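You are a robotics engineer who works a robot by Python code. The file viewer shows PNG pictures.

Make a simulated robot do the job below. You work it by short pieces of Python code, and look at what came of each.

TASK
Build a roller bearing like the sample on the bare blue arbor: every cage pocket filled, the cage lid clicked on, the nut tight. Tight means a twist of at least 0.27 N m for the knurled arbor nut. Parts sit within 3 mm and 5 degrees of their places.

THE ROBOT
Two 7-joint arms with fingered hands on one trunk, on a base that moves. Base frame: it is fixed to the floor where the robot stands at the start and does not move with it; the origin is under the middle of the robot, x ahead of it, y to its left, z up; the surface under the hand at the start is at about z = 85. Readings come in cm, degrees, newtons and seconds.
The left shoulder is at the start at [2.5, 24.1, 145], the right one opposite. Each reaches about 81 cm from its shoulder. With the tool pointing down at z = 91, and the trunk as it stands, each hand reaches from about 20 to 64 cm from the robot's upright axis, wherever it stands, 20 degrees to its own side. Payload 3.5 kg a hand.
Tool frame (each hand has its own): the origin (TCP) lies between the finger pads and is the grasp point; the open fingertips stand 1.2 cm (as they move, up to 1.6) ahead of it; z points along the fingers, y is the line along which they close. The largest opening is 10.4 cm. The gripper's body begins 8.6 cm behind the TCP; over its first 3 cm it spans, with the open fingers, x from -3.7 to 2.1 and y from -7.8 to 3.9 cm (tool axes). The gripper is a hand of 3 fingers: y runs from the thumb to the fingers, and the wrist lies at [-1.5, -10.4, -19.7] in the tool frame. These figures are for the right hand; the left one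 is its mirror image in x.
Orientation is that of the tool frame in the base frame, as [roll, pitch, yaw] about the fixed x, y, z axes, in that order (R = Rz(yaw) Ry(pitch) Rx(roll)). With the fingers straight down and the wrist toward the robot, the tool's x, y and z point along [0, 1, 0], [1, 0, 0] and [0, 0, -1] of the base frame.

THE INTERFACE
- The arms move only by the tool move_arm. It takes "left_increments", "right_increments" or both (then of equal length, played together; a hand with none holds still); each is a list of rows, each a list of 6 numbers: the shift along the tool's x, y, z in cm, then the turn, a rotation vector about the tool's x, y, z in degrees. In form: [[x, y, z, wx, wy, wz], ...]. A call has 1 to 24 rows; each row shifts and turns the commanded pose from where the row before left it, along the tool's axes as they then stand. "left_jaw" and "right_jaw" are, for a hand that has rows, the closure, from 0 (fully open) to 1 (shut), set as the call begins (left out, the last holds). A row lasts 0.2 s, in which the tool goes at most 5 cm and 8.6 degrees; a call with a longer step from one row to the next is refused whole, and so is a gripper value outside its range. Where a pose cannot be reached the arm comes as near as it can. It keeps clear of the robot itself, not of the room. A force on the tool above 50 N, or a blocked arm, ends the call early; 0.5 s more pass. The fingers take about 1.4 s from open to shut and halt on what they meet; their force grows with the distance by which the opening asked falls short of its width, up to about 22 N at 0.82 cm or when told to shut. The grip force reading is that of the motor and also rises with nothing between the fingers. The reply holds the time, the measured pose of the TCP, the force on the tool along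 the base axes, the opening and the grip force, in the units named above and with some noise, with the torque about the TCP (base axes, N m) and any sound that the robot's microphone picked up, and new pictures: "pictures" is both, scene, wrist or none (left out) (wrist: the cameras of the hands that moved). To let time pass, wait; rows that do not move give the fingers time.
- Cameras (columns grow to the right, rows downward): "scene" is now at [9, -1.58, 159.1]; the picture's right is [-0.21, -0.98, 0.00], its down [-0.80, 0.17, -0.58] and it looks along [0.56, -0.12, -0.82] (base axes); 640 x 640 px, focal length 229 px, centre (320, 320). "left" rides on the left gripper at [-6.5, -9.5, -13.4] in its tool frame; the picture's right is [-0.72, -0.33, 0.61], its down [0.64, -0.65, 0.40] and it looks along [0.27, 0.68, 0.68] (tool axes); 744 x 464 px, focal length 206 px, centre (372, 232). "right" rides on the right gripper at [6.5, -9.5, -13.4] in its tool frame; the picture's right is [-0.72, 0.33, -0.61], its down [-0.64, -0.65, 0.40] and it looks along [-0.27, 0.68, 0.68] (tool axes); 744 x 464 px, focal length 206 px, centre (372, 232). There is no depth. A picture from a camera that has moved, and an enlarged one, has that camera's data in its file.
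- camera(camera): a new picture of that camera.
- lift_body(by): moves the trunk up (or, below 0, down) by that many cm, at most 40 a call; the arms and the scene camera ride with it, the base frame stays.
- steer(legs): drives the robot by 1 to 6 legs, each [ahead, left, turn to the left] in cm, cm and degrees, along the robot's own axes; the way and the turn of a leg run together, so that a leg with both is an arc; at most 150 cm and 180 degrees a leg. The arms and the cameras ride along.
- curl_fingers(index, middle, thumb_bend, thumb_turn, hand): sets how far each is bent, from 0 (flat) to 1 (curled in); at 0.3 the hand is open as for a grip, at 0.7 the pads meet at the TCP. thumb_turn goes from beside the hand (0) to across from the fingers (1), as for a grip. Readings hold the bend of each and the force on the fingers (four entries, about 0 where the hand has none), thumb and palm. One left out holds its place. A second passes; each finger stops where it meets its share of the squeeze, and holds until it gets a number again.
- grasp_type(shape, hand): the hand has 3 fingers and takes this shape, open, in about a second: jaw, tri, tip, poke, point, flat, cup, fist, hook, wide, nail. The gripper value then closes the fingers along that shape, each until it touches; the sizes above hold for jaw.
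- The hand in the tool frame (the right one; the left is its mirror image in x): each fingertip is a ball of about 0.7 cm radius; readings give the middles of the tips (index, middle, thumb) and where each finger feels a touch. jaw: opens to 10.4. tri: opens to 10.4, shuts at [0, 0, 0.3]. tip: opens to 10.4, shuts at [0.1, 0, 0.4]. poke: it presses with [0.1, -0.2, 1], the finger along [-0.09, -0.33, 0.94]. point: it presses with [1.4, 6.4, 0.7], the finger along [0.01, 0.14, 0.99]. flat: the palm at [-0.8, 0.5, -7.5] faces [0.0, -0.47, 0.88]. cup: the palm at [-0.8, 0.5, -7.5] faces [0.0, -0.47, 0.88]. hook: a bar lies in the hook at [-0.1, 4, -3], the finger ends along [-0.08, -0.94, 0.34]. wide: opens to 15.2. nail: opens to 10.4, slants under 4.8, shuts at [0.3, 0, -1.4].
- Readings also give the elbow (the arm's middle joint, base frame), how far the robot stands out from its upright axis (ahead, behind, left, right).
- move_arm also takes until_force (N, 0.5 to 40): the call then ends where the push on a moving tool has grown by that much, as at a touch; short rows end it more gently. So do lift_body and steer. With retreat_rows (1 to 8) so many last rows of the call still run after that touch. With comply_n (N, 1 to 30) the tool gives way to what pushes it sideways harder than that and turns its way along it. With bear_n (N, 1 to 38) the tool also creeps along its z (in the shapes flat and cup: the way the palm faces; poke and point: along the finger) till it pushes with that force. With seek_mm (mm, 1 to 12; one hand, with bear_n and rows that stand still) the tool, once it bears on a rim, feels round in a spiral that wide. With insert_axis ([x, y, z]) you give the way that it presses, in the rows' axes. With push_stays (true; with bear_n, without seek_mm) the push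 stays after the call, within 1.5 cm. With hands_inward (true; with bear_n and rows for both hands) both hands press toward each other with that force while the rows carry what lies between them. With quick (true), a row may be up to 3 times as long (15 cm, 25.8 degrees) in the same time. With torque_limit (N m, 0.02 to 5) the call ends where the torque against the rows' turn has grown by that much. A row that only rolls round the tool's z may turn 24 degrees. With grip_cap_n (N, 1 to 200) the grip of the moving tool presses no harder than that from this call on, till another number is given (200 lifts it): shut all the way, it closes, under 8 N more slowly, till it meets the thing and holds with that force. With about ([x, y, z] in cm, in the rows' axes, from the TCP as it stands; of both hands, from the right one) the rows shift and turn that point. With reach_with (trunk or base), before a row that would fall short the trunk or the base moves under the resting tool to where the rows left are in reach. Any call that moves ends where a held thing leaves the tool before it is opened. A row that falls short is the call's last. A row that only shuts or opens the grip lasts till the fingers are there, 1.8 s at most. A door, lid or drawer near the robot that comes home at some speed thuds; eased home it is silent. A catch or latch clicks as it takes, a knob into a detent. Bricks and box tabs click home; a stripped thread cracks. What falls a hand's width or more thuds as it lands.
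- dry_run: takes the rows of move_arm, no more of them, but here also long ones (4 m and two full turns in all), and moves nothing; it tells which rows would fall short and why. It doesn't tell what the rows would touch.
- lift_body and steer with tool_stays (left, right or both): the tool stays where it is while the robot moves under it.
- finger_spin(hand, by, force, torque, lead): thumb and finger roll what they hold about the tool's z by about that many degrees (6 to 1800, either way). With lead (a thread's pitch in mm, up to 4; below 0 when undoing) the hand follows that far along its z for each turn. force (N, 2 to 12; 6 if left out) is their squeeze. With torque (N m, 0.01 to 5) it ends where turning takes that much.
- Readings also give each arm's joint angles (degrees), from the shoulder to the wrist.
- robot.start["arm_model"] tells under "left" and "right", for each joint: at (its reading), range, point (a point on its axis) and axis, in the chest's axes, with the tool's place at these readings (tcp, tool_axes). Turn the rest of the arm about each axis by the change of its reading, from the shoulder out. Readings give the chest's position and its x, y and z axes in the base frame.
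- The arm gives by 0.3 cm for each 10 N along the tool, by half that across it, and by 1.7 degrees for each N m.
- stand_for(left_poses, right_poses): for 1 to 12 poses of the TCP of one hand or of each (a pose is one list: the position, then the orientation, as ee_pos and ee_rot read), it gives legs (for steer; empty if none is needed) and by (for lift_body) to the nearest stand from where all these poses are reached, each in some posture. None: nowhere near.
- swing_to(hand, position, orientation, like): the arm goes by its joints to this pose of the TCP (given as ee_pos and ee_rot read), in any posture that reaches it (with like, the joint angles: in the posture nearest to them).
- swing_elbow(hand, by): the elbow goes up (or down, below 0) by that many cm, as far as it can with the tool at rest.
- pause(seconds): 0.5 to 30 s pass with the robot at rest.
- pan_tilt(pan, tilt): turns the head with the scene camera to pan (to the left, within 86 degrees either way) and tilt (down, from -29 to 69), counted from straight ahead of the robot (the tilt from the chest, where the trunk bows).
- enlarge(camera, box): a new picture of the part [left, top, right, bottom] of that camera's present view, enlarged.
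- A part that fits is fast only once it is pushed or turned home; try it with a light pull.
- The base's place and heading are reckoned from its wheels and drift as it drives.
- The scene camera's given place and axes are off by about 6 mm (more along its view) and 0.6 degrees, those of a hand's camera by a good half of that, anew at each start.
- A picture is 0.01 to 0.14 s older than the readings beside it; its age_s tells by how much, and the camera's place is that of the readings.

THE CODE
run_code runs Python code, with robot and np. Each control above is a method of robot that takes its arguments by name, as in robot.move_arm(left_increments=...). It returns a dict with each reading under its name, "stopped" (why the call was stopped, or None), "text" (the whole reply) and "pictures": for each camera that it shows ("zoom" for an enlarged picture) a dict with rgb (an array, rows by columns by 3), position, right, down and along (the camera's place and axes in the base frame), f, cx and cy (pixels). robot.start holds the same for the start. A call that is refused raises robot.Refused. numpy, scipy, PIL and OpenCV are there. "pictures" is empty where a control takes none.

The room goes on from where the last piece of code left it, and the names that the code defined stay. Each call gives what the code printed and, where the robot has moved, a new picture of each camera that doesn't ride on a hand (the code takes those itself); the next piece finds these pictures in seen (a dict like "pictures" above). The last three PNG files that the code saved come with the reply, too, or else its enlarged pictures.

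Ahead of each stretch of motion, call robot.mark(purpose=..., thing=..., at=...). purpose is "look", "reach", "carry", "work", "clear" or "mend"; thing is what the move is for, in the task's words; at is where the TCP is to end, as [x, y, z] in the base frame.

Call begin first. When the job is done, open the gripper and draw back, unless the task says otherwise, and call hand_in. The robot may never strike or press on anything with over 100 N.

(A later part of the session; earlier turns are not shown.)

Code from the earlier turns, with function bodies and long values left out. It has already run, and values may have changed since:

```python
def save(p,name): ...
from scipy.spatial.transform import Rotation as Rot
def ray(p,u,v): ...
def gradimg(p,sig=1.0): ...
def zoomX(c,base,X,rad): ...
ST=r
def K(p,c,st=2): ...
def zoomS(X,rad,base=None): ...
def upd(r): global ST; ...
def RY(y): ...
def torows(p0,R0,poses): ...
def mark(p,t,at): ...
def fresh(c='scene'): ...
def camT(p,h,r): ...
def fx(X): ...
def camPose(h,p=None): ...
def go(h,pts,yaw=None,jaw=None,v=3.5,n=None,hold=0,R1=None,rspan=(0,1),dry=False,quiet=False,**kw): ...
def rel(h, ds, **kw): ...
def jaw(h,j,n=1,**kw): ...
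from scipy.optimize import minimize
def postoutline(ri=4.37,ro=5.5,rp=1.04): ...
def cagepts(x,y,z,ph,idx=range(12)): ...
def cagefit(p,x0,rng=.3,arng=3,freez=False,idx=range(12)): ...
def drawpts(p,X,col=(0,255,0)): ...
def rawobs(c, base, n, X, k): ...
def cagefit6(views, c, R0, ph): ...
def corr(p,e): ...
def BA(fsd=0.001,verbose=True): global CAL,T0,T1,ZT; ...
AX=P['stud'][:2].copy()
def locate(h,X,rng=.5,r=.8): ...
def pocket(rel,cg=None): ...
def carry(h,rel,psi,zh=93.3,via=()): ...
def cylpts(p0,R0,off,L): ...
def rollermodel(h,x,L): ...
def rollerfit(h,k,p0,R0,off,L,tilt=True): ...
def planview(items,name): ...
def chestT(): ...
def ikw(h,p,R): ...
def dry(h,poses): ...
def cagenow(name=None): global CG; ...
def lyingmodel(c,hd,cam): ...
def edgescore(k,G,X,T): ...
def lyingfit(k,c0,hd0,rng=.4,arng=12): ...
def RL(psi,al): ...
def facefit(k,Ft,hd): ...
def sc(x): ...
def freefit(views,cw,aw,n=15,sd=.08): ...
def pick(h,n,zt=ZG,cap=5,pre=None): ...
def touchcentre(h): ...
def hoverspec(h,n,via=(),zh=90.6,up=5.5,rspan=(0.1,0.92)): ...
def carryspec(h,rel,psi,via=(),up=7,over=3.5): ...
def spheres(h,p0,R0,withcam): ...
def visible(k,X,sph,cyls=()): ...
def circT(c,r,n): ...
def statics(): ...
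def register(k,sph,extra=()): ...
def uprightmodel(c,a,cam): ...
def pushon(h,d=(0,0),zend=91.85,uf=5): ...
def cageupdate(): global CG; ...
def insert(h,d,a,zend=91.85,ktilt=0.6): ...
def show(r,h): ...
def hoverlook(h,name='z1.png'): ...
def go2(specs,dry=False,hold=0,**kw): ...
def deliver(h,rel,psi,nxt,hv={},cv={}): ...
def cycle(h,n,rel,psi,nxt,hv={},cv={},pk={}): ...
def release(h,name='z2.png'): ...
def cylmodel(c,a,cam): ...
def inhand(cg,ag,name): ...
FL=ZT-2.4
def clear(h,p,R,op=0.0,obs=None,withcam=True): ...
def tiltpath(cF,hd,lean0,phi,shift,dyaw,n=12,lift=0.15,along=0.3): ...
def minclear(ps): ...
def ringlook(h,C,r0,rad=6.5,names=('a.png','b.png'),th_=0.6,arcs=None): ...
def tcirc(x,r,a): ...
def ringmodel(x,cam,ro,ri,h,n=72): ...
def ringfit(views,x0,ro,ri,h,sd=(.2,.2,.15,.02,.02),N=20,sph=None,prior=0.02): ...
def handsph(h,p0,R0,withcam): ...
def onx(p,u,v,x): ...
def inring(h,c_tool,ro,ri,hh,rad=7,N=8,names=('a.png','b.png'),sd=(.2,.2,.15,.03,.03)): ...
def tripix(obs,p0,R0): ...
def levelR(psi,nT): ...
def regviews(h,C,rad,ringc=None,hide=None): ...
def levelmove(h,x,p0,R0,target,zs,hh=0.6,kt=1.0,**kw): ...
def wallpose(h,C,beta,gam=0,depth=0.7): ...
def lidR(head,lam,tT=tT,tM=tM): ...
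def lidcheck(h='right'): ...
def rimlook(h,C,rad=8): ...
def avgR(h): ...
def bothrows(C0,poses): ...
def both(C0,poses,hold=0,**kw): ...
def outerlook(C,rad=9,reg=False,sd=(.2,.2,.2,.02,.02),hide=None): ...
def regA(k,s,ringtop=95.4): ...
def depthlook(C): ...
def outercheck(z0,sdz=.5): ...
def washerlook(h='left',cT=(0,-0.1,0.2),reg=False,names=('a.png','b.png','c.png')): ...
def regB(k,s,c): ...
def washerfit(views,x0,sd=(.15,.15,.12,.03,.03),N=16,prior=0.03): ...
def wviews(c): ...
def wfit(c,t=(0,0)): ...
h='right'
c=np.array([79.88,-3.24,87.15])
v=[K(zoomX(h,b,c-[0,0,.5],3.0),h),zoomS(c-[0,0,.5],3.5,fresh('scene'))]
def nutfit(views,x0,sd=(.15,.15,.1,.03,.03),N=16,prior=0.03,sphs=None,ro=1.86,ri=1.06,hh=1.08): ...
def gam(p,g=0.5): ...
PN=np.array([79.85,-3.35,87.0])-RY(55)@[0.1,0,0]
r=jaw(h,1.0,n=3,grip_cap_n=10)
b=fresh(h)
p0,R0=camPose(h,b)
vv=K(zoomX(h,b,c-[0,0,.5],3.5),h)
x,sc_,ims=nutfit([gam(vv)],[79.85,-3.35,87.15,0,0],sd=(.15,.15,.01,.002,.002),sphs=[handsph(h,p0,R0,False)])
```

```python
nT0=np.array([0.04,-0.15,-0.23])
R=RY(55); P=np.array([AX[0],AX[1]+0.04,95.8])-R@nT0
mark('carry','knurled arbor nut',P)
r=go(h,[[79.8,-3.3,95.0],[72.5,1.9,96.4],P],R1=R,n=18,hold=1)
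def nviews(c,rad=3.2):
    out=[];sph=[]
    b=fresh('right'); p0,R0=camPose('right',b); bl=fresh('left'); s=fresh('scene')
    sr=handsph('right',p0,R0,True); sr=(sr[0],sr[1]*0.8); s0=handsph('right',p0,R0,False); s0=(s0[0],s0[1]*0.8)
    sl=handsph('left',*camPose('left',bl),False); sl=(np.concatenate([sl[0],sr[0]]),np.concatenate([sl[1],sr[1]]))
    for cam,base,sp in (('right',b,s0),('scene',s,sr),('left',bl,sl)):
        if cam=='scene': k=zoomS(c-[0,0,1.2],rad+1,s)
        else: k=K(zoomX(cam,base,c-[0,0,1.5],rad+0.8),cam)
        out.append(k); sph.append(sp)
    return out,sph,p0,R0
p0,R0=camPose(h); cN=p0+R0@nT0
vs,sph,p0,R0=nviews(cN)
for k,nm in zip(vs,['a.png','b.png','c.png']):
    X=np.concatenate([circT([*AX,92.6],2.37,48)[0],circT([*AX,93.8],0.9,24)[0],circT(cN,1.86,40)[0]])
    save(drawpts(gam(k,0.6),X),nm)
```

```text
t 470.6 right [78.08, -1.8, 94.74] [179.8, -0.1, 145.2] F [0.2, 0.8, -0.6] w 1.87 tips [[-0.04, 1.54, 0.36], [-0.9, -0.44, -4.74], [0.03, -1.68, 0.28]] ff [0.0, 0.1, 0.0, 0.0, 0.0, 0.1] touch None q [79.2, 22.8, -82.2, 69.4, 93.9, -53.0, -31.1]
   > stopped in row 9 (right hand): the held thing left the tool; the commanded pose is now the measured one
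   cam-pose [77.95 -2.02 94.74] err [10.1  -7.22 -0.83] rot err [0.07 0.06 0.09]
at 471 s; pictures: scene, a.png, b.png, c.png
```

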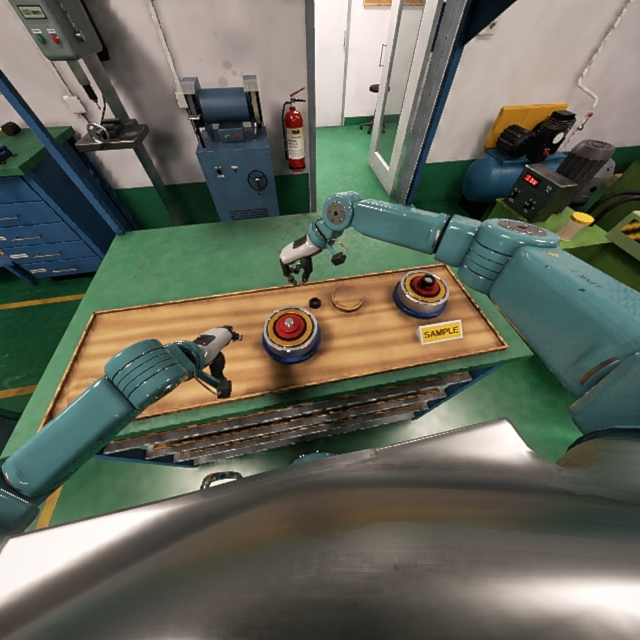

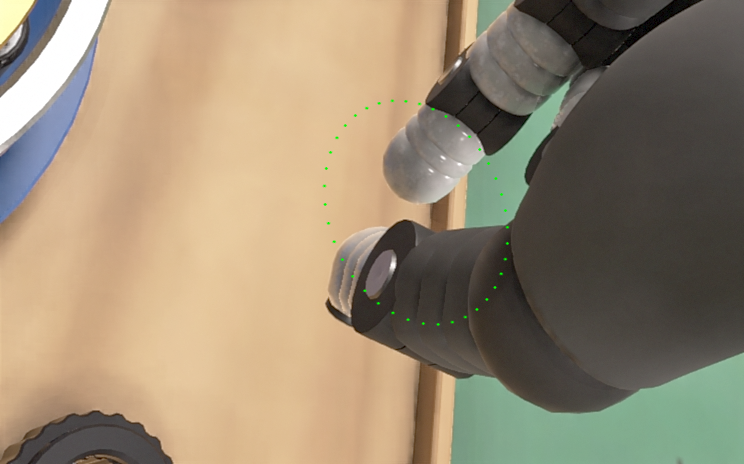

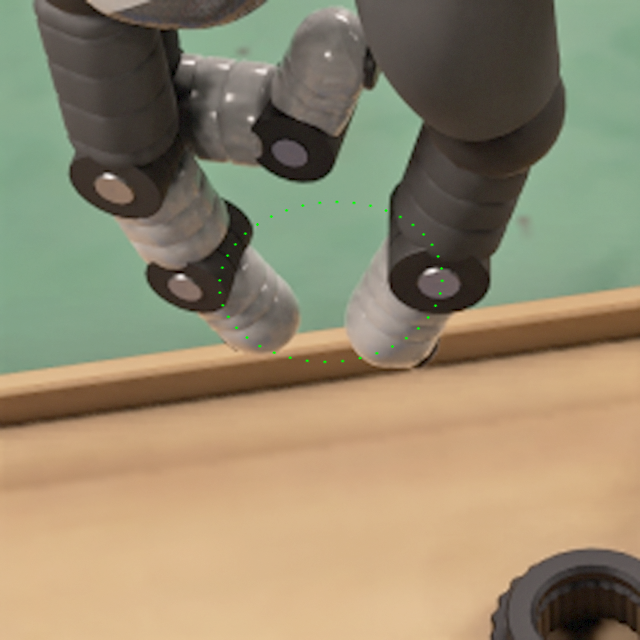

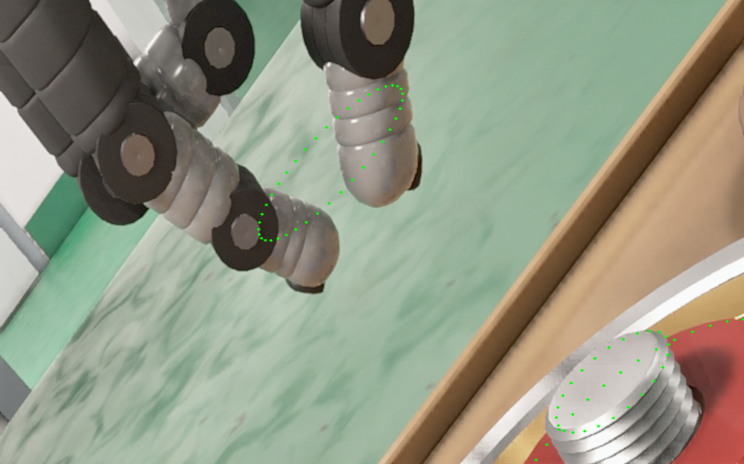

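```python
s=fresh('scene'); b=fresh('right'); p0,R0=camPose('right',b)
sk=K(s,'scene')
d=(np.array(sk['along'])+(315-sk['cx'])/sk['f']*np.array(sk['right'])+(301-sk['cy'])/sk['f']*np.array(sk['down'])); c=sk['position']+d*(87.15-sk['position'][2])/d[2]; print(c)
v=[K(zoomX('right',b,c-[0,0,.5],3.0),'right'),zoomS(c-[0,0,.5],3.5,s)]
save(gam(v[0]),'a.png'); save(gam(v[1]),'b.png'); save(b,'c.png')
```

```text
[75.57 -5.66 87.15]
at 471 s; pictures: a.png, b.png, c.png
```

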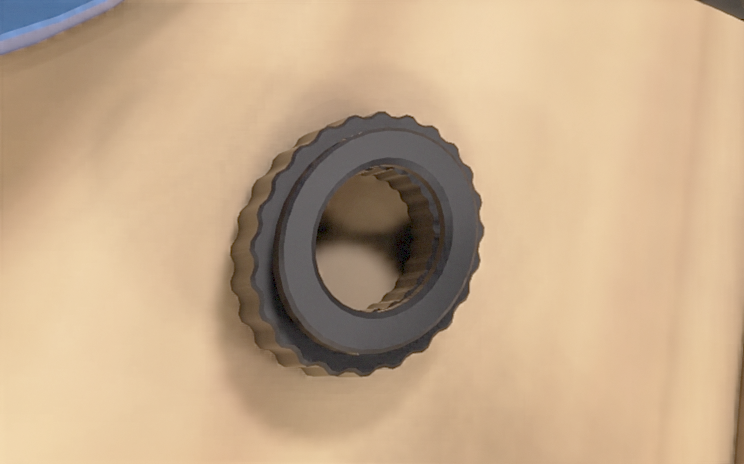

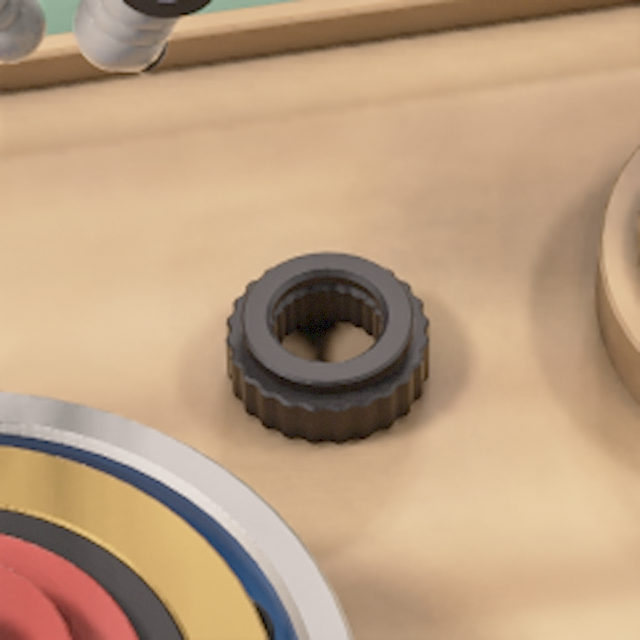

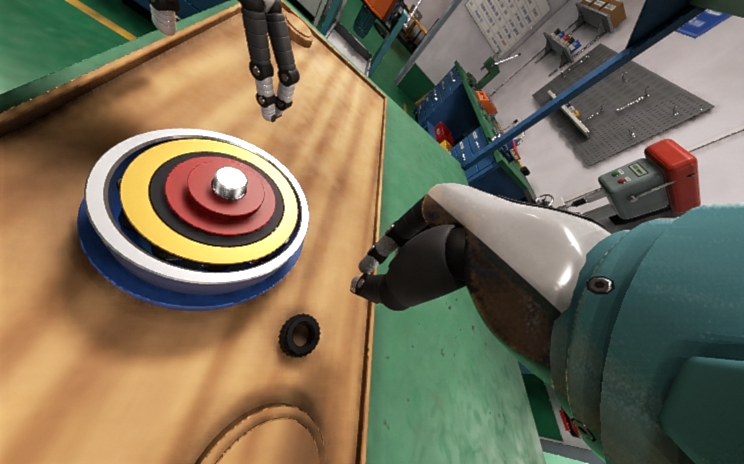

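```python
def circfit(views,parts,x0,sd,N=12,blur=2.0):
    # parts: function(x,cam)->X,T
    Gs=[gradimg(p,blur) for p in views]; x0=np.array(x0,float); sd=np.array(sd,float); n=len(x0)
    def sc(z):
        x=x0+z*sd
        return sum(edgescore(p,G,*parts(x,p['position'])) for p,G in zip(views,Gs))-0.02*(z**2).sum()
    rs=np.random.RandomState(1); best=None
    for i in range(N):
        z0=rs.randn(n)*(0.8 if i else 0); s=minimize(lambda z:-sc(z),z0,method='Nelder-Mead',options=dict(initial_simplex=z0+np.r_[np.zeros((1,n)),np.eye(n)*.4],xatol=1e-2,fatol=1e-3))
        if best is None or s.fun<best.fun: best=s
    x=x0+best.x*sd
    return x,-best.fun,[drawpts(p,parts(x,p['position'])[0]) for p in views]
def nutup(x,cam):
    ps=[circT([x[0],x[1],87.15],1.53,48),circT([x[0],x[1],87.15],1.1,32),circT([x[0],x[1],86.8],1.86,48)]
    return np.concatenate([p[0] for p in ps]),np.concatenate([p[1] for p in ps])
for i in range(2):
    x,sc_,ims=circfit([gam(v[i])],nutup,[75.55,-5.8],[.15,.15]); print(x,sc_)
    if i==0: save(ims[0],'a.png'); NU=x.copy()
d=ray(sk,347,297); cr_=sk['position']+d*(86.7-sk['position'][2])/d[2]; print(cr_)
vr=[zoomS(cr_,6.5,s),K(zoomX('right',b,cr_+[0,2,0],5),'right')]
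save(vr[0],'b.png'); save(vr[1],'c.png')
```

```text
[75.55 -5.71] 2.8350250649140145
[75.49 -5.61] 3.181528313453562
[ 72.96 -15.14  86.7 ]
at 471 s; pictures: a.png, b.png, c.png
```

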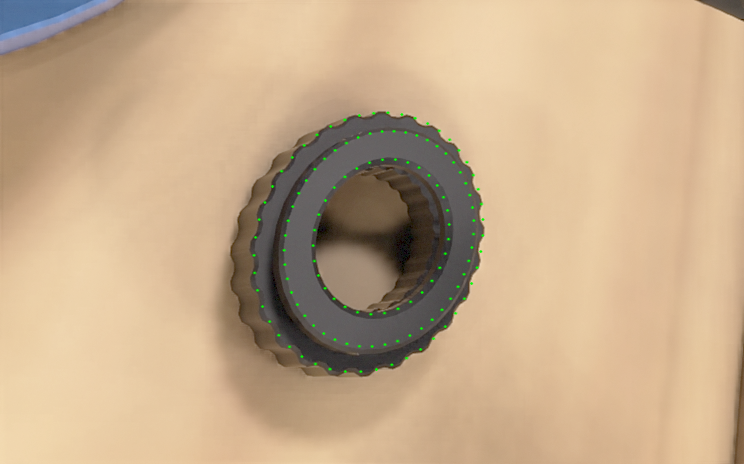

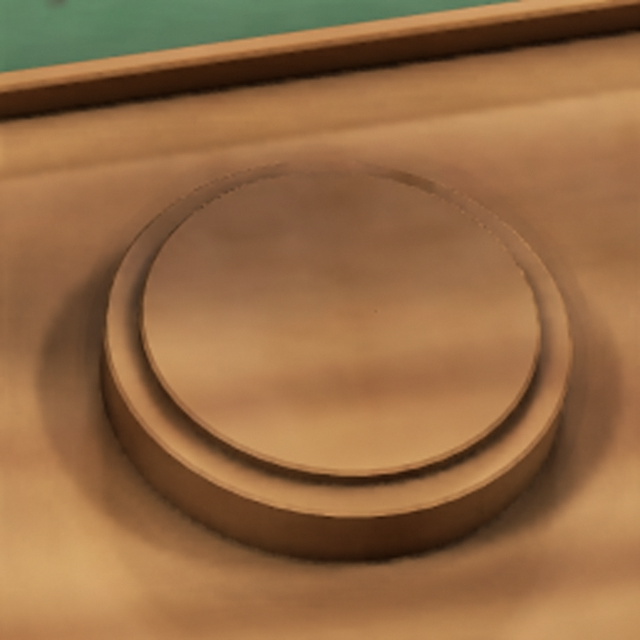

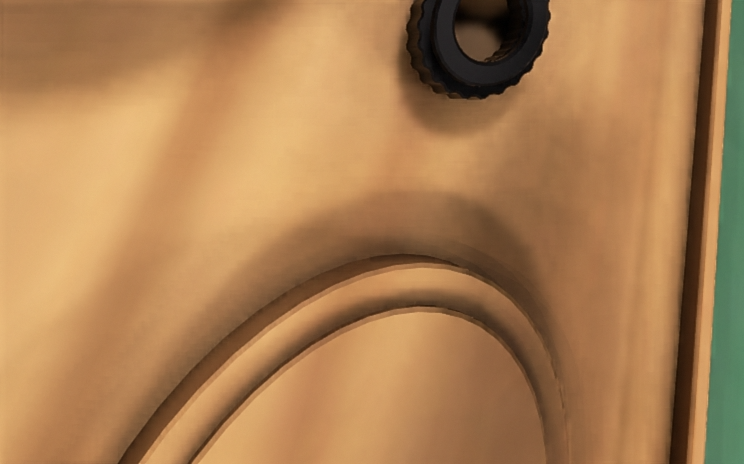

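```python
def riser(x,cam):
    out=[]
    for r_,z_,mode in ((x[2],FL,'near'),(x[2]-0.04,x[3],'all'),(x[4],x[5],'all')):
        X,T=circT([x[0],x[1],z_],r_,72)[:2]
        if mode=='near':
            ok=((cam-X)[:,:2]*(X[:,:2]-x[:2])).sum(1)>0; X,T=X[ok],T[ok]
        out.append((X,T))
    return np.concatenate([o[0] for o in out]),np.concatenate([o[1] for o in out])
x,sc_,ims=circfit(vr[:1],riser,[72.8,-15.5,4.7,87.1,4.0,87.4],[.2,.2,.1,.15,.1,.15],N=20); print(x,sc_); RS=x.copy()
save(ims[0],'a.png'); save(drawpts(vr[1],riser(x,vr[1]['position'])[0]),'b.png')
hd=np.degrees(np.arctan2(RS[1]-NU[1],RS[0]-NU[0])); print('heading to riser',hd,np.hypot(*(RS[:2]-NU)))
for psi in (-16,0,10):
  for lam in (0,50,-50):
    R=RL(psi,lam)
    print(psi,lam,R[:,2].round(2),dry(h,[([*NU,90],RY(psi)),([*NU,87],RY(psi)),([*NU,88],R),([74,-11,88],R)]).split('\n')[0][:150])
```

```text
[ 72.47 -15.04   4.74  87.12   3.98  87.5 ] 2.892891276313504
heading to riser -108.28391768341149 9.821268934522013
-16 0 [ 0. -0. -1.] every row is in reach
-16 50 [ 0.21  0.74 -0.64] every row is in reach
-16 -50 [-0.21 -0.74 -0.64] every row is in reach
0 0 [ 0. -0. -1.] every row is in reach
0 50 [ 0.    0.77 -0.64] every row is in reach
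0 -50 [-0.   -0.77 -0.64] every row is in reach
10 0 [ 0.  0. -1.] every row is in reach
10 50 [-0.13  0.75 -0.64] every row is in reach
10 -50 [ 0.13 -0.75 -0.64] every row is in reach
at 471 s; pictures: scene, a.png, b.png
```

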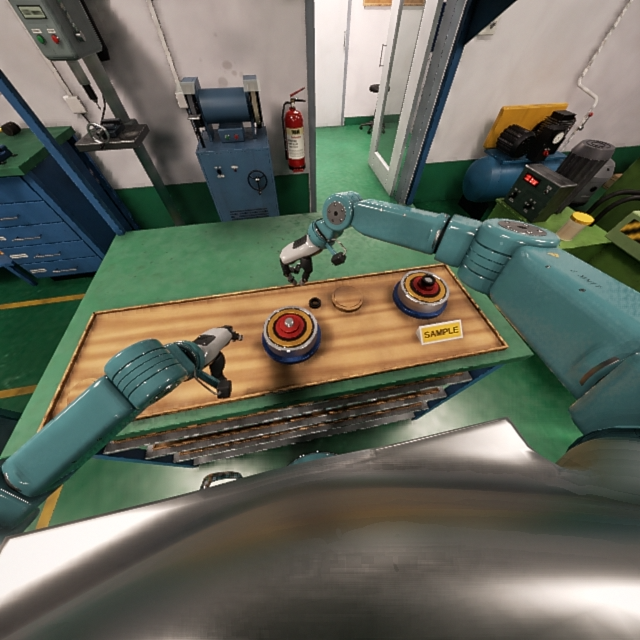

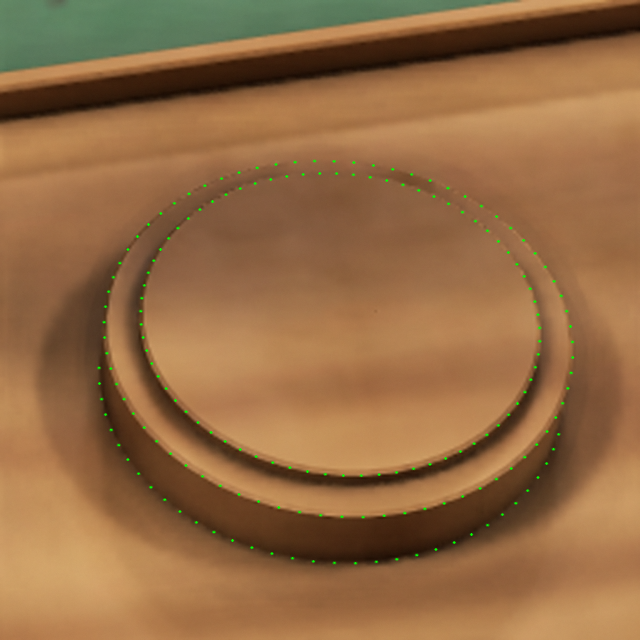

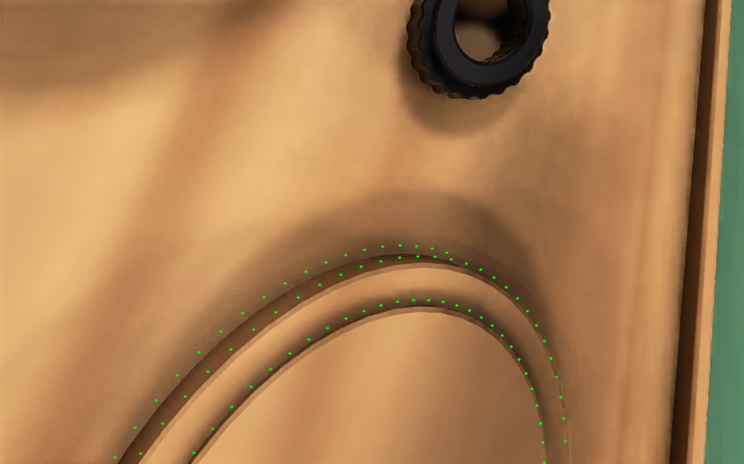

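```python
h='right'; psiF=-18
PN=np.array([NU[0],NU[1],87.3])-RY(psiF)@[0.02,-0.12,0]
mark('mend','knurled arbor nut',PN-[0,0,.4])
r=go(h,[[76.0,-5.3,93.0],[PN[0],PN[1],90.5],PN],yaw=psiF,jaw=0.5,rspan=(0,0.75),hold=1,grip_cap_n=8)
b=fresh(h); p0,R0=camPose(h,b); c=np.array([*NU,87.15])
vv=K(zoomX(h,b,c-[0,0,.5],3.5),h)
x,sc_,ims=circfit([gam(vv)],nutup,NU,[.15,.15]); print(x,sc_,R0.T@(np.r_[x,87.15]-p0)); save(ims[0],'a.png')
save(zoomS(c,4.5,fresh('scene')),'b.png')
```

```text
t 475.1 right [75.73, -5.8, 87.21] [-179.9, -0.3, 72.2] F [-0.5, 0.1, -0.3] w 4.99 tips [[0.04, 3.27, 0.4], [-0.9, -0.44, -4.74], [0.01, -3.41, 0.28]] ff [0.0, 0.1, 0.1, 0.0, 0.1, 0.0] touch None q [69.1, 24.6, -87.5, 88.9, 29.8, -69.6, 77.7]
   cam-pose [75.61 -5.81 87.14] err [-0.05 -0.04 -0.16] rot err [ 0.35 -0.02  0.08]
[75.45 -5.66] 3.103560406151678 [ 0.09 -0.2  -0.01]
at 475 s; pictures: scene, a.png, b.png
```

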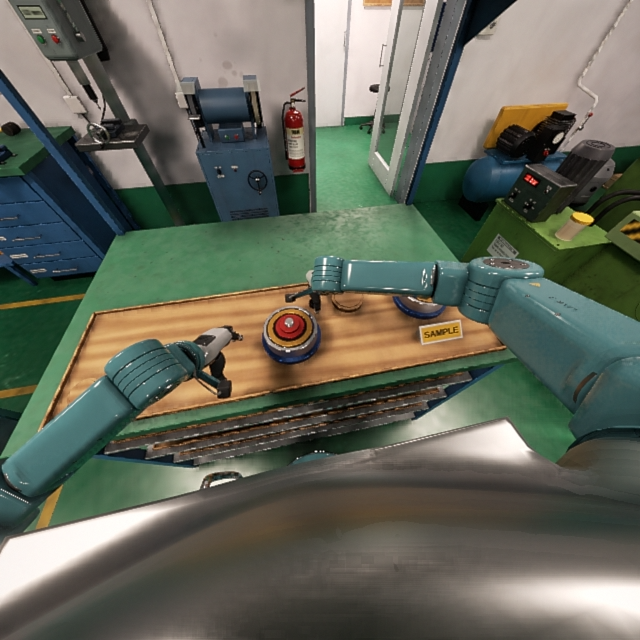

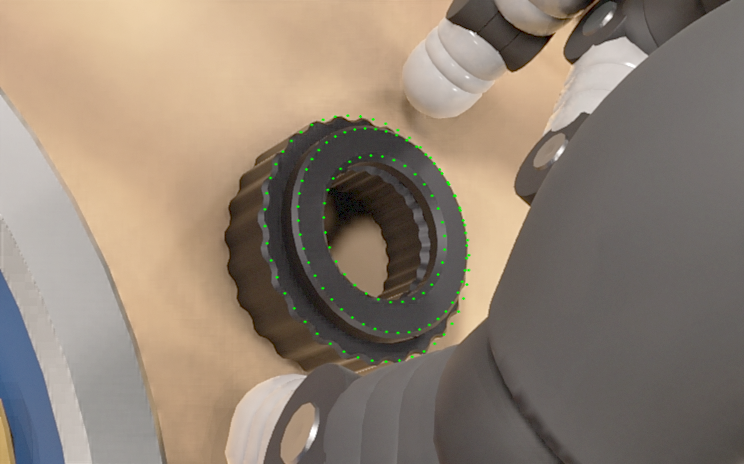

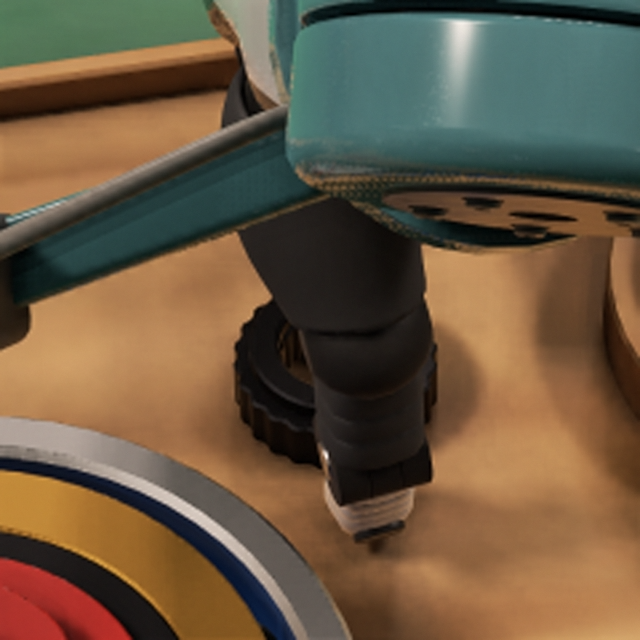

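```python
r=upd(robot.move_arm(right_increments=[[0.06,0,0.15,0,0,0],[0.02,0,0.1,0,0,0],[0,0,0.08,0,0,0],[0,0,0.06,0,0,0],[0.]*6,[0.]*6],until_force=1.2)); show(r,h); print(camPose(h)[0], r.get('right_mean force'))
```

```text
t 476.5 right [75.63, -5.67, 87.01] [-179.9, -0.3, 72.2] F [0.4, 0.9, 0.6] w 5.04 tips [[0.04, 3.27, 0.4], [-0.9, -0.44, -4.74], [0.01, -3.41, 0.28]] ff [0.4, 0.0, 0.1, 0.1, 0.0, 0.1] touch [[0.34, 3.53, 1.25], None, None] q [68.9, 24.3, -87.4, 88.4, 29.6, -69.4, 77.7]
   > stopped in row 4 (right hand): the force on the tool changed by as much as was asked; the commanded pose now lies on the row's line, as far along as the tool got
[75.59 -5.55 86.97] None
at 476 s; pictures: scene
```

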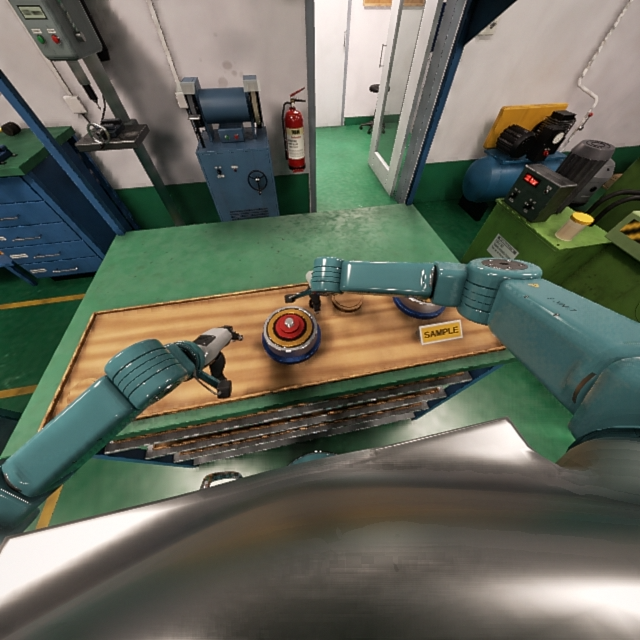

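```python
r=upd(robot.move_arm(right_increments=[[-0.03,-0.02,0.06,-2.2,0,0]]+[[0.]*6]*2,right_jaw=1.0,grip_cap_n=4.5)); show(r,h)
if max(r['right_finger forces'])<3: r=jaw(h,1.0,n=3)
b=fresh(h); p0,R0=camPose(h,b); print(p0)
vv=K(zoomX(h,b,c-[0,0,.5],3.5),h); save(gam(vv),'a.png')
save(gam(K(zoomX('left',fresh('left'),c,4),'left')),'b.png')
```

```text
t 477.6 right [75.61, -5.72, 87.08] [177.7, 0.0, 72.1] F [-0.7, 0.1, 3.4] w 3.14 tips [[0.05, 2.35, 0.45], [-0.9, -0.44, -4.74], [-0.01, -2.77, 0.37]] ff [1.7, 0.0, 0.0, 0.1, 4.5, 0.0] touch [[-0.04, 1.87, 0.43], None, [0.35, -2.82, 0.91]] q [68.3, 24.9, -87.9, 90.3, 26.2, -70.1, 79.7]
[75.45 -5.75 87.1 ]
at 478 s; pictures: scene, a.png, b.png
```

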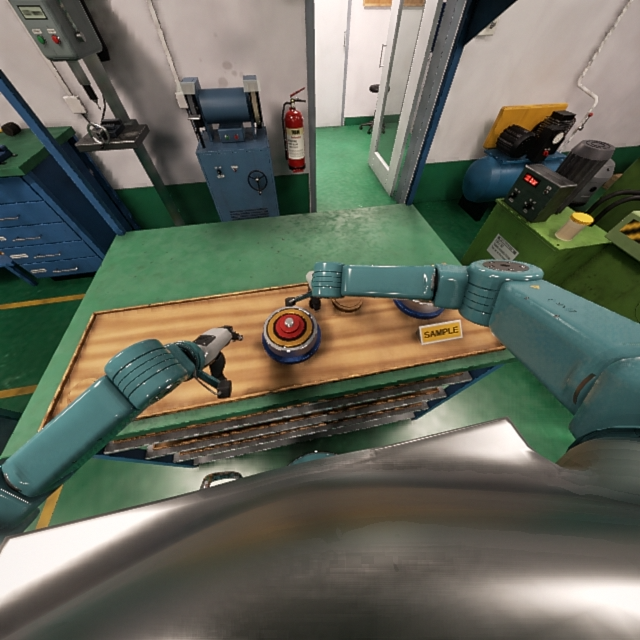

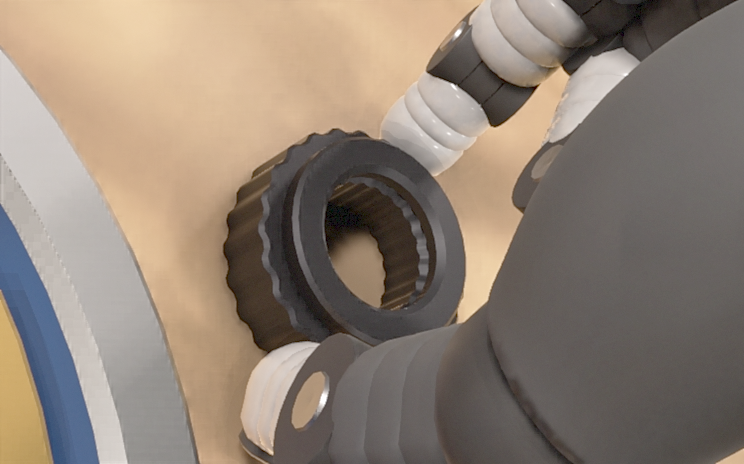

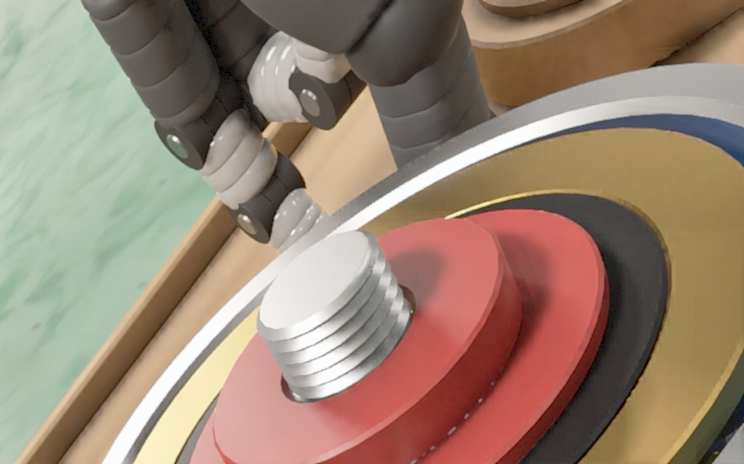

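```python
r=rel(h,[[0,0,0.08],[0,0,0],[0,0,0],[0,0,0]]); print(r['right_gripper_force'],r.get('right_mean force'))
```

```text
t 478.5 right [75.61, -5.75, 87.18] [177.8, 0.0, 72.1] F [-2.0, 1.3, 3.6] w 3.49 tips [[0.0, 2.26, 0.46], [-0.76, -0.37, -5.5], [0.02, -2.57, 0.34]] ff [4.5, 0.0, 0.1, 0.1, 7.9, 0.1] touch [[0.17, 1.64, 0.34], None, [0.21, -2.44, 0.67]] q [68.3, 24.9, -87.9, 90.3, 26.2, -70.1, 79.7]
   cam-pose [75.42 -5.75 87.04]
4.6 [-0.81, 0.64, 2.74]
at 479 s; pictures: scene
```

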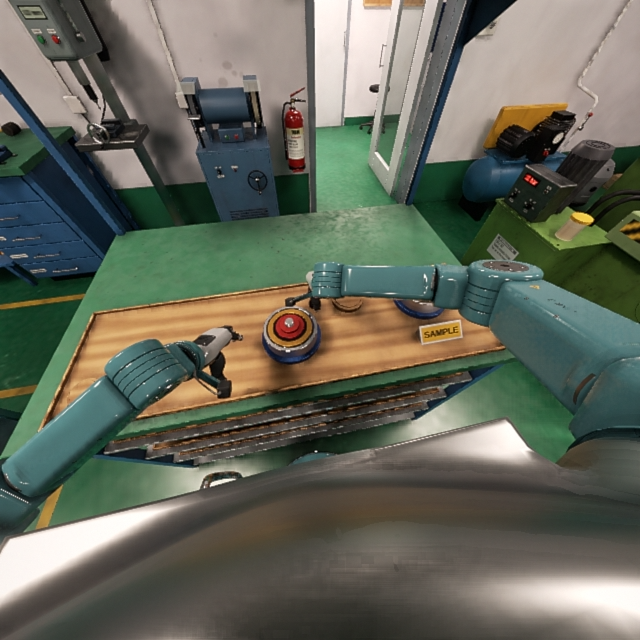

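```python
mark('mend','knurled arbor nut',[74.4,-9.2,88.0])
cP=np.array([0.02,-0.15,0.40]); p0,R0=camPose(h); Rs=R0.copy(); C0=p0+R0@cP; print(C0)
yh=np.array([np.cos(np.radians(psiF)),np.sin(np.radians(psiF)),0]); uh=np.array([yh[1],-yh[0],0]); print(uh)
def fpose(s,z,lam):
    R=Rot.from_rotvec(yh*np.radians(lam)).as_matrix()@Rs; C=np.r_[(C0+uh*s)[:2],z]; return (C-R@cP,R)
def zlow(th): return FL+1.9*np.sin(np.radians(th))+0.8*np.cos(np.radians(th))
poses=[fpose(s,zlow(l)+cl+0.15,l) for s,l,cl in [(0,1,0.2),(0.1,5,0.3),(0.35,11,0.3),(0.7,17,0.3),(1.05,23,0.3),(1.3,27,0.3)]]
r=upd(robot.move_arm(right_increments=torows(p0,R0,poses))); show(r,h)
def flook(name='a.png'):
    b=fresh(h); p0,R0=camPose(h,b); C=p0+R0@cP; print('pinch s',round((C-C0)@uh,2),'lat',round((C-C0)@yh,2),'z',round(C[2],2))
    save(gam(K(zoomX(h,b,C,4.0),h)),name); save(gam(zoomS(C,5,fresh('scene')),0.7),'b.png'); return p0,R0
p0,R0=flook()
```

```text
[75.3  -5.69 86.64]
[-0.31 -0.95  0.  ]
t 480.2 right [75.13, -7.11, 88.06] [177.5, -27.1, 72.2] F [-0.2, 0.3, -0.1] w 3.22 tips [[0.0, 2.26, 0.46], [-0.75, -0.43, -5.49], [0.02, -2.57, 0.34]] ff [5.2, 0.1, 0.0, 0.0, 5.1, 0.0] touch [[-0.02, 1.75, 0.32], None, [0.07, -1.99, 0.32]] q [59.2, 39.4, -78.6, 95.1, 29.9, -42.1, 84.0]
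pinch s 1.08 lat 0.05 z 87.64
at 480 s; pictures: scene, a.png, b.png
```

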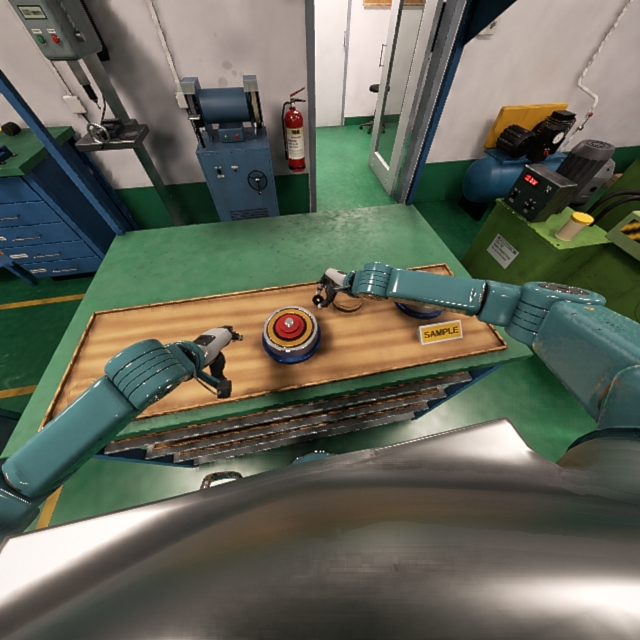

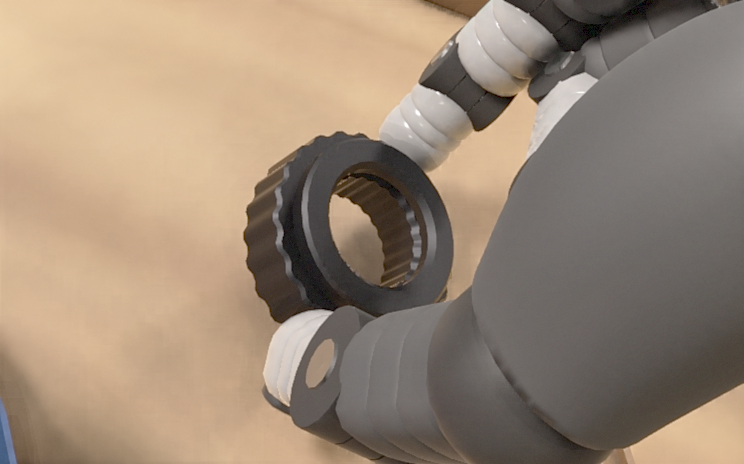

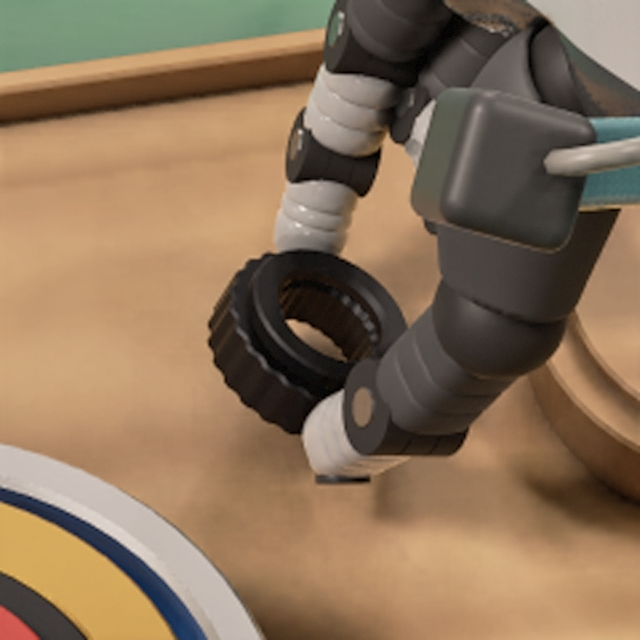

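```python
print(ST['right_elbow'], p0+R0@[-1.5,-10.4,-19.7])
for s_,z_,l_ in [(3.4,87.8,55),(5.3,88.6,52),(7.5,88.7,40)]:
    P,R=fpose(s_,z_,l_); w=P+R@[-1.5,-10.4,-19.7]; print(s_,l_,'wrist',w,'to sample',np.hypot(w[0]-63.2,w[1]+34.8))
print(dry(h,[fpose(3.4,87.8,55),fpose(5.3,88.6,52),fpose(7.5,88.7,40)]))
```

```text
[38.96, -29.07, 110.48] [ 61.31 -13.15 104.44]
3.4 55 wrist [ 58.54 -21.71  97.84] to sample 13.892279827576285
5.3 52 wrist [ 58.12 -23.    99.52] to sample 12.848449325953357
7.5 40 wrist [ 58.25 -22.59 102.8 ] to sample 13.174625931220543
every row is in reach
right fingertips at the last pose, as now bent (base frame): [[75.4, -13.7, 88.8], [71.4, -17.0, 92.7], [70.8, -12.2, 88.8]]
at 480 s; pictures: scene
```

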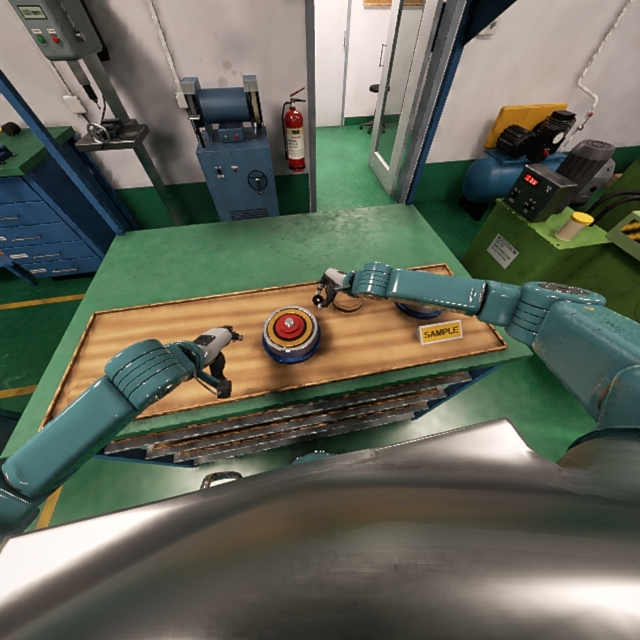

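```python
poses=[fpose(s,z,l) for s,z,l in [(1.35,87.72,31),(1.75,87.8,37),(2.2,87.84,43),(2.65,87.85,49),(3.05,87.85,54),(3.35,87.85,56)]]
r=upd(robot.move_arm(right_increments=torows(p0,R0,poses),until_force=4)); show(r,h); print(ST['right_elbow'])
p0,R0=flook()
```

```text
t 481.8 right [74.56, -9.41, 88.14] [177.9, -56.0, 72.1] F [1.0, 0.4, -0.8] w 3.27 tips [[0.0, 2.26, 0.46], [-0.78, -0.25, -5.58], [0.02, -2.57, 0.34]] ff [5.2, 0.0, 0.0, 0.1, 5.1, 0.1] touch [[-0.09, 1.73, 0.37], None, [0.08, -1.97, 0.25]] q [57.5, 46.4, -86.6, 84.3, 47.4, 0.1, 84.5]
[35.91, -30.78, 110.85]
pinch s 3.41 lat 0.34 z 87.91
at 482 s; pictures: scene, a.png, b.png
```

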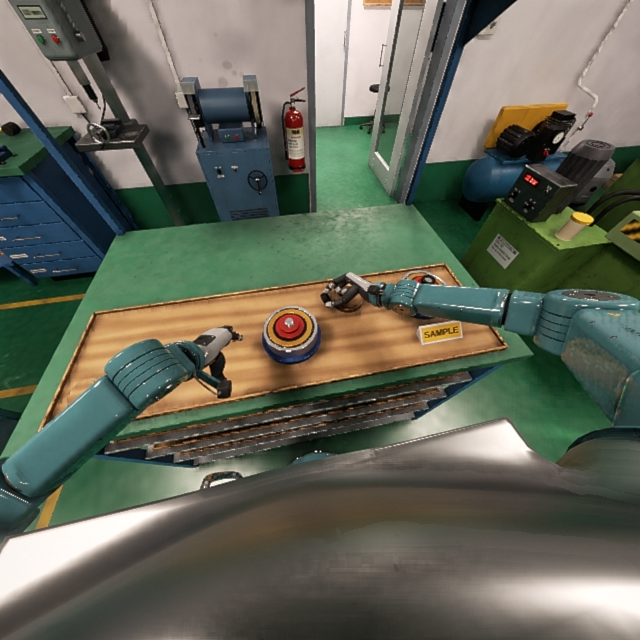

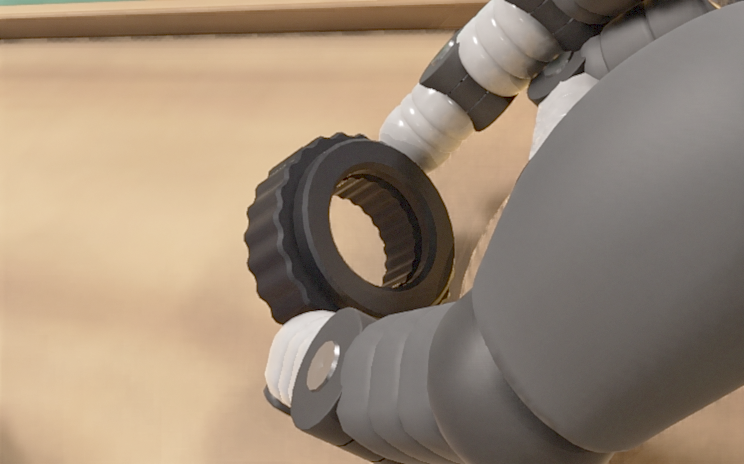

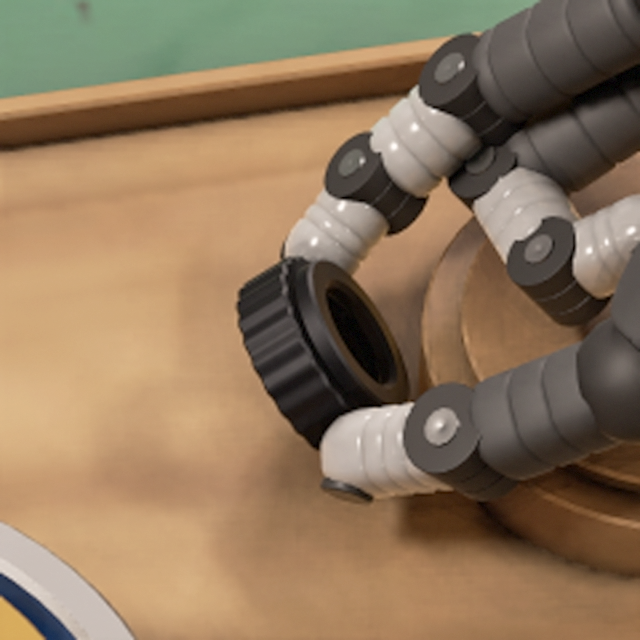

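```python
def fpose(s,z,lam,lat=0.2):
    R=Rot.from_rotvec(yh*np.radians(lam)).as_matrix()@Rs; C=np.r_[(C0+uh*s+yh*lat)[:2],z]; return (C-R@cP,R)
poses=[fpose(s,z,l,0.28) for s,z,l in [(3.6,87.85,56),(3.85,87.85,56),(4.1,87.9,56),(4.35,87.97,56),(4.6,88.05,56)]]
r=upd(robot.move_arm(right_increments=torows(p0,R0,poses),until_force=4)); show(r,h)
p0,R0=flook()
```

```text
t 483.4 right [74.18, -10.5, 88.16] [177.1, -55.8, 72.7] F [0.6, 0.7, 0.8] w 2.02 tips [[0.1, 1.6, 0.42], [-0.9, -0.39, -4.7], [0.1, -1.74, 0.29]] ff [0.0, 0.0, 0.0, 0.0, 0.0, 0.0] touch None q [58.8, 48.0, -88.8, 84.5, 47.6, 2.0, 84.9]
   > stopped in row 5 (right hand): the held thing left the tool; the commanded pose is now the measured one
pinch s 4.56 lat 0.08 z 87.96
at 484 s; pictures: scene, a.png, b.png
```

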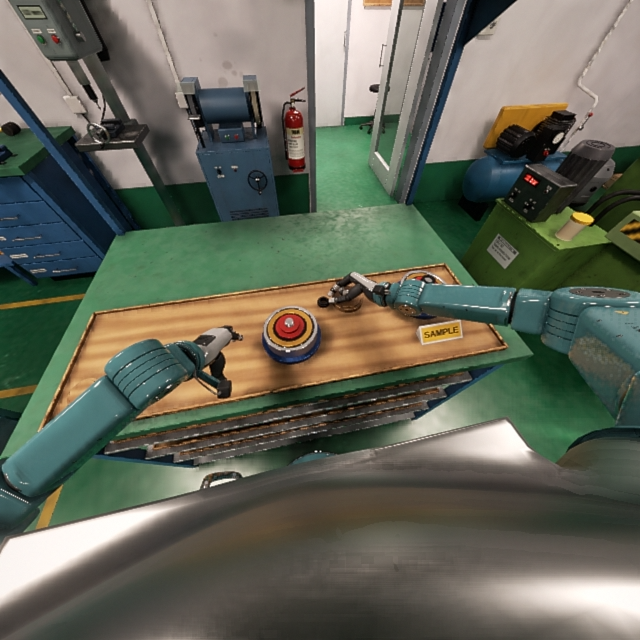

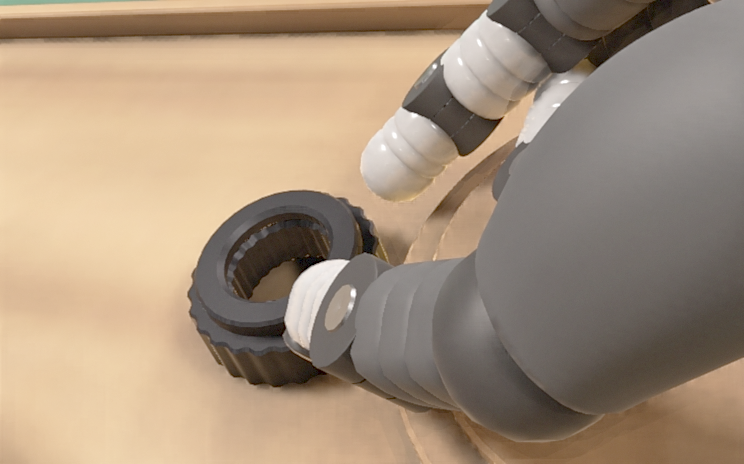

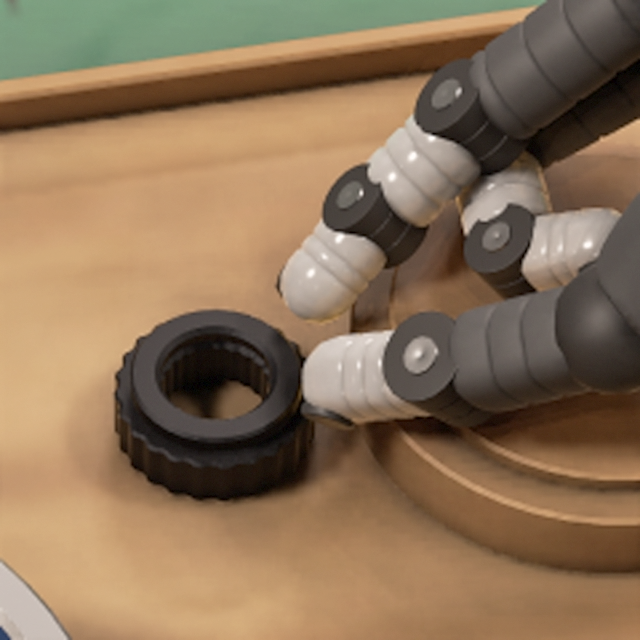

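```python
s=fresh('scene'); sk=K(s,'scene'); b=fresh(h); p0,R0=camPose(h,b)
def onz(p,u,v,z): d=ray(p,u,v); return p['position']+d*(z-p['position'][2])/d[2]
c=onz(sk,322,301,87.15); print(c)
vv=[K(zoomX(h,b,c-[0,0,.5],3.5),h),zoomS(c-[0,0,.5],3.5,s)]
for i in range(2):
    x,sc_,ims=circfit([gam(vv[i])],nutup,c[:2],[.2,.2]); print(x,sc_)
    if i==0: save(ims[0],'a.png'); NU=x.copy()
w=p0+R0@[-1.5,-10.4,-19.7]
zw=zoomS((w+p0)/2+[-4,0,0],20,s)
ax_=(w-(p0+R0@[-1.5,-4,-11])); ax_/=np.linalg.norm(ax_)
vd=w-zw['position']; vd/=np.linalg.norm(vd); e1=np.cross(vd,[0,0,1]); e1/=np.linalg.norm(e1); e2=np.cross(vd,e1)
a=np.linspace(0,2*np.pi,40,endpoint=False)
X=np.concatenate([w+rr*(np.outer(np.cos(a),e1)+np.outer(np.sin(a),e2)) for rr in (3.5,4.8)])
save(drawpts(zw,X),'b.png')
for nm,uv,z in [('signL',(419,330),89),('signLb',(421,344),85.7),('rim1',(330,377),86.8),('rim2',(420,360),86.8),('edge1',(330,392),85),('edge2',(430,372),85)]: print(nm,onz(sk,*uv,z))
save(zoomS([54,-15,86],22,s),'c.png')
```

```text
[74.66 -7.51 87.15]
[74.61 -7.91] 3.121884333177872
[74.67 -8.01] 2.9339444323569808
signL [ 53.15 -24.87  89.  ]
signLb [ 50.57 -24.84  85.7 ]
rim1 [53.14  1.43 86.8 ]
rim2 [ 46.85 -20.74  86.8 ]
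edge1 [50.46  2.8  85.  ]
edge2 [ 43.54 -21.91  85.  ]
at 484 s; pictures: a.png, b.png, c.png
```

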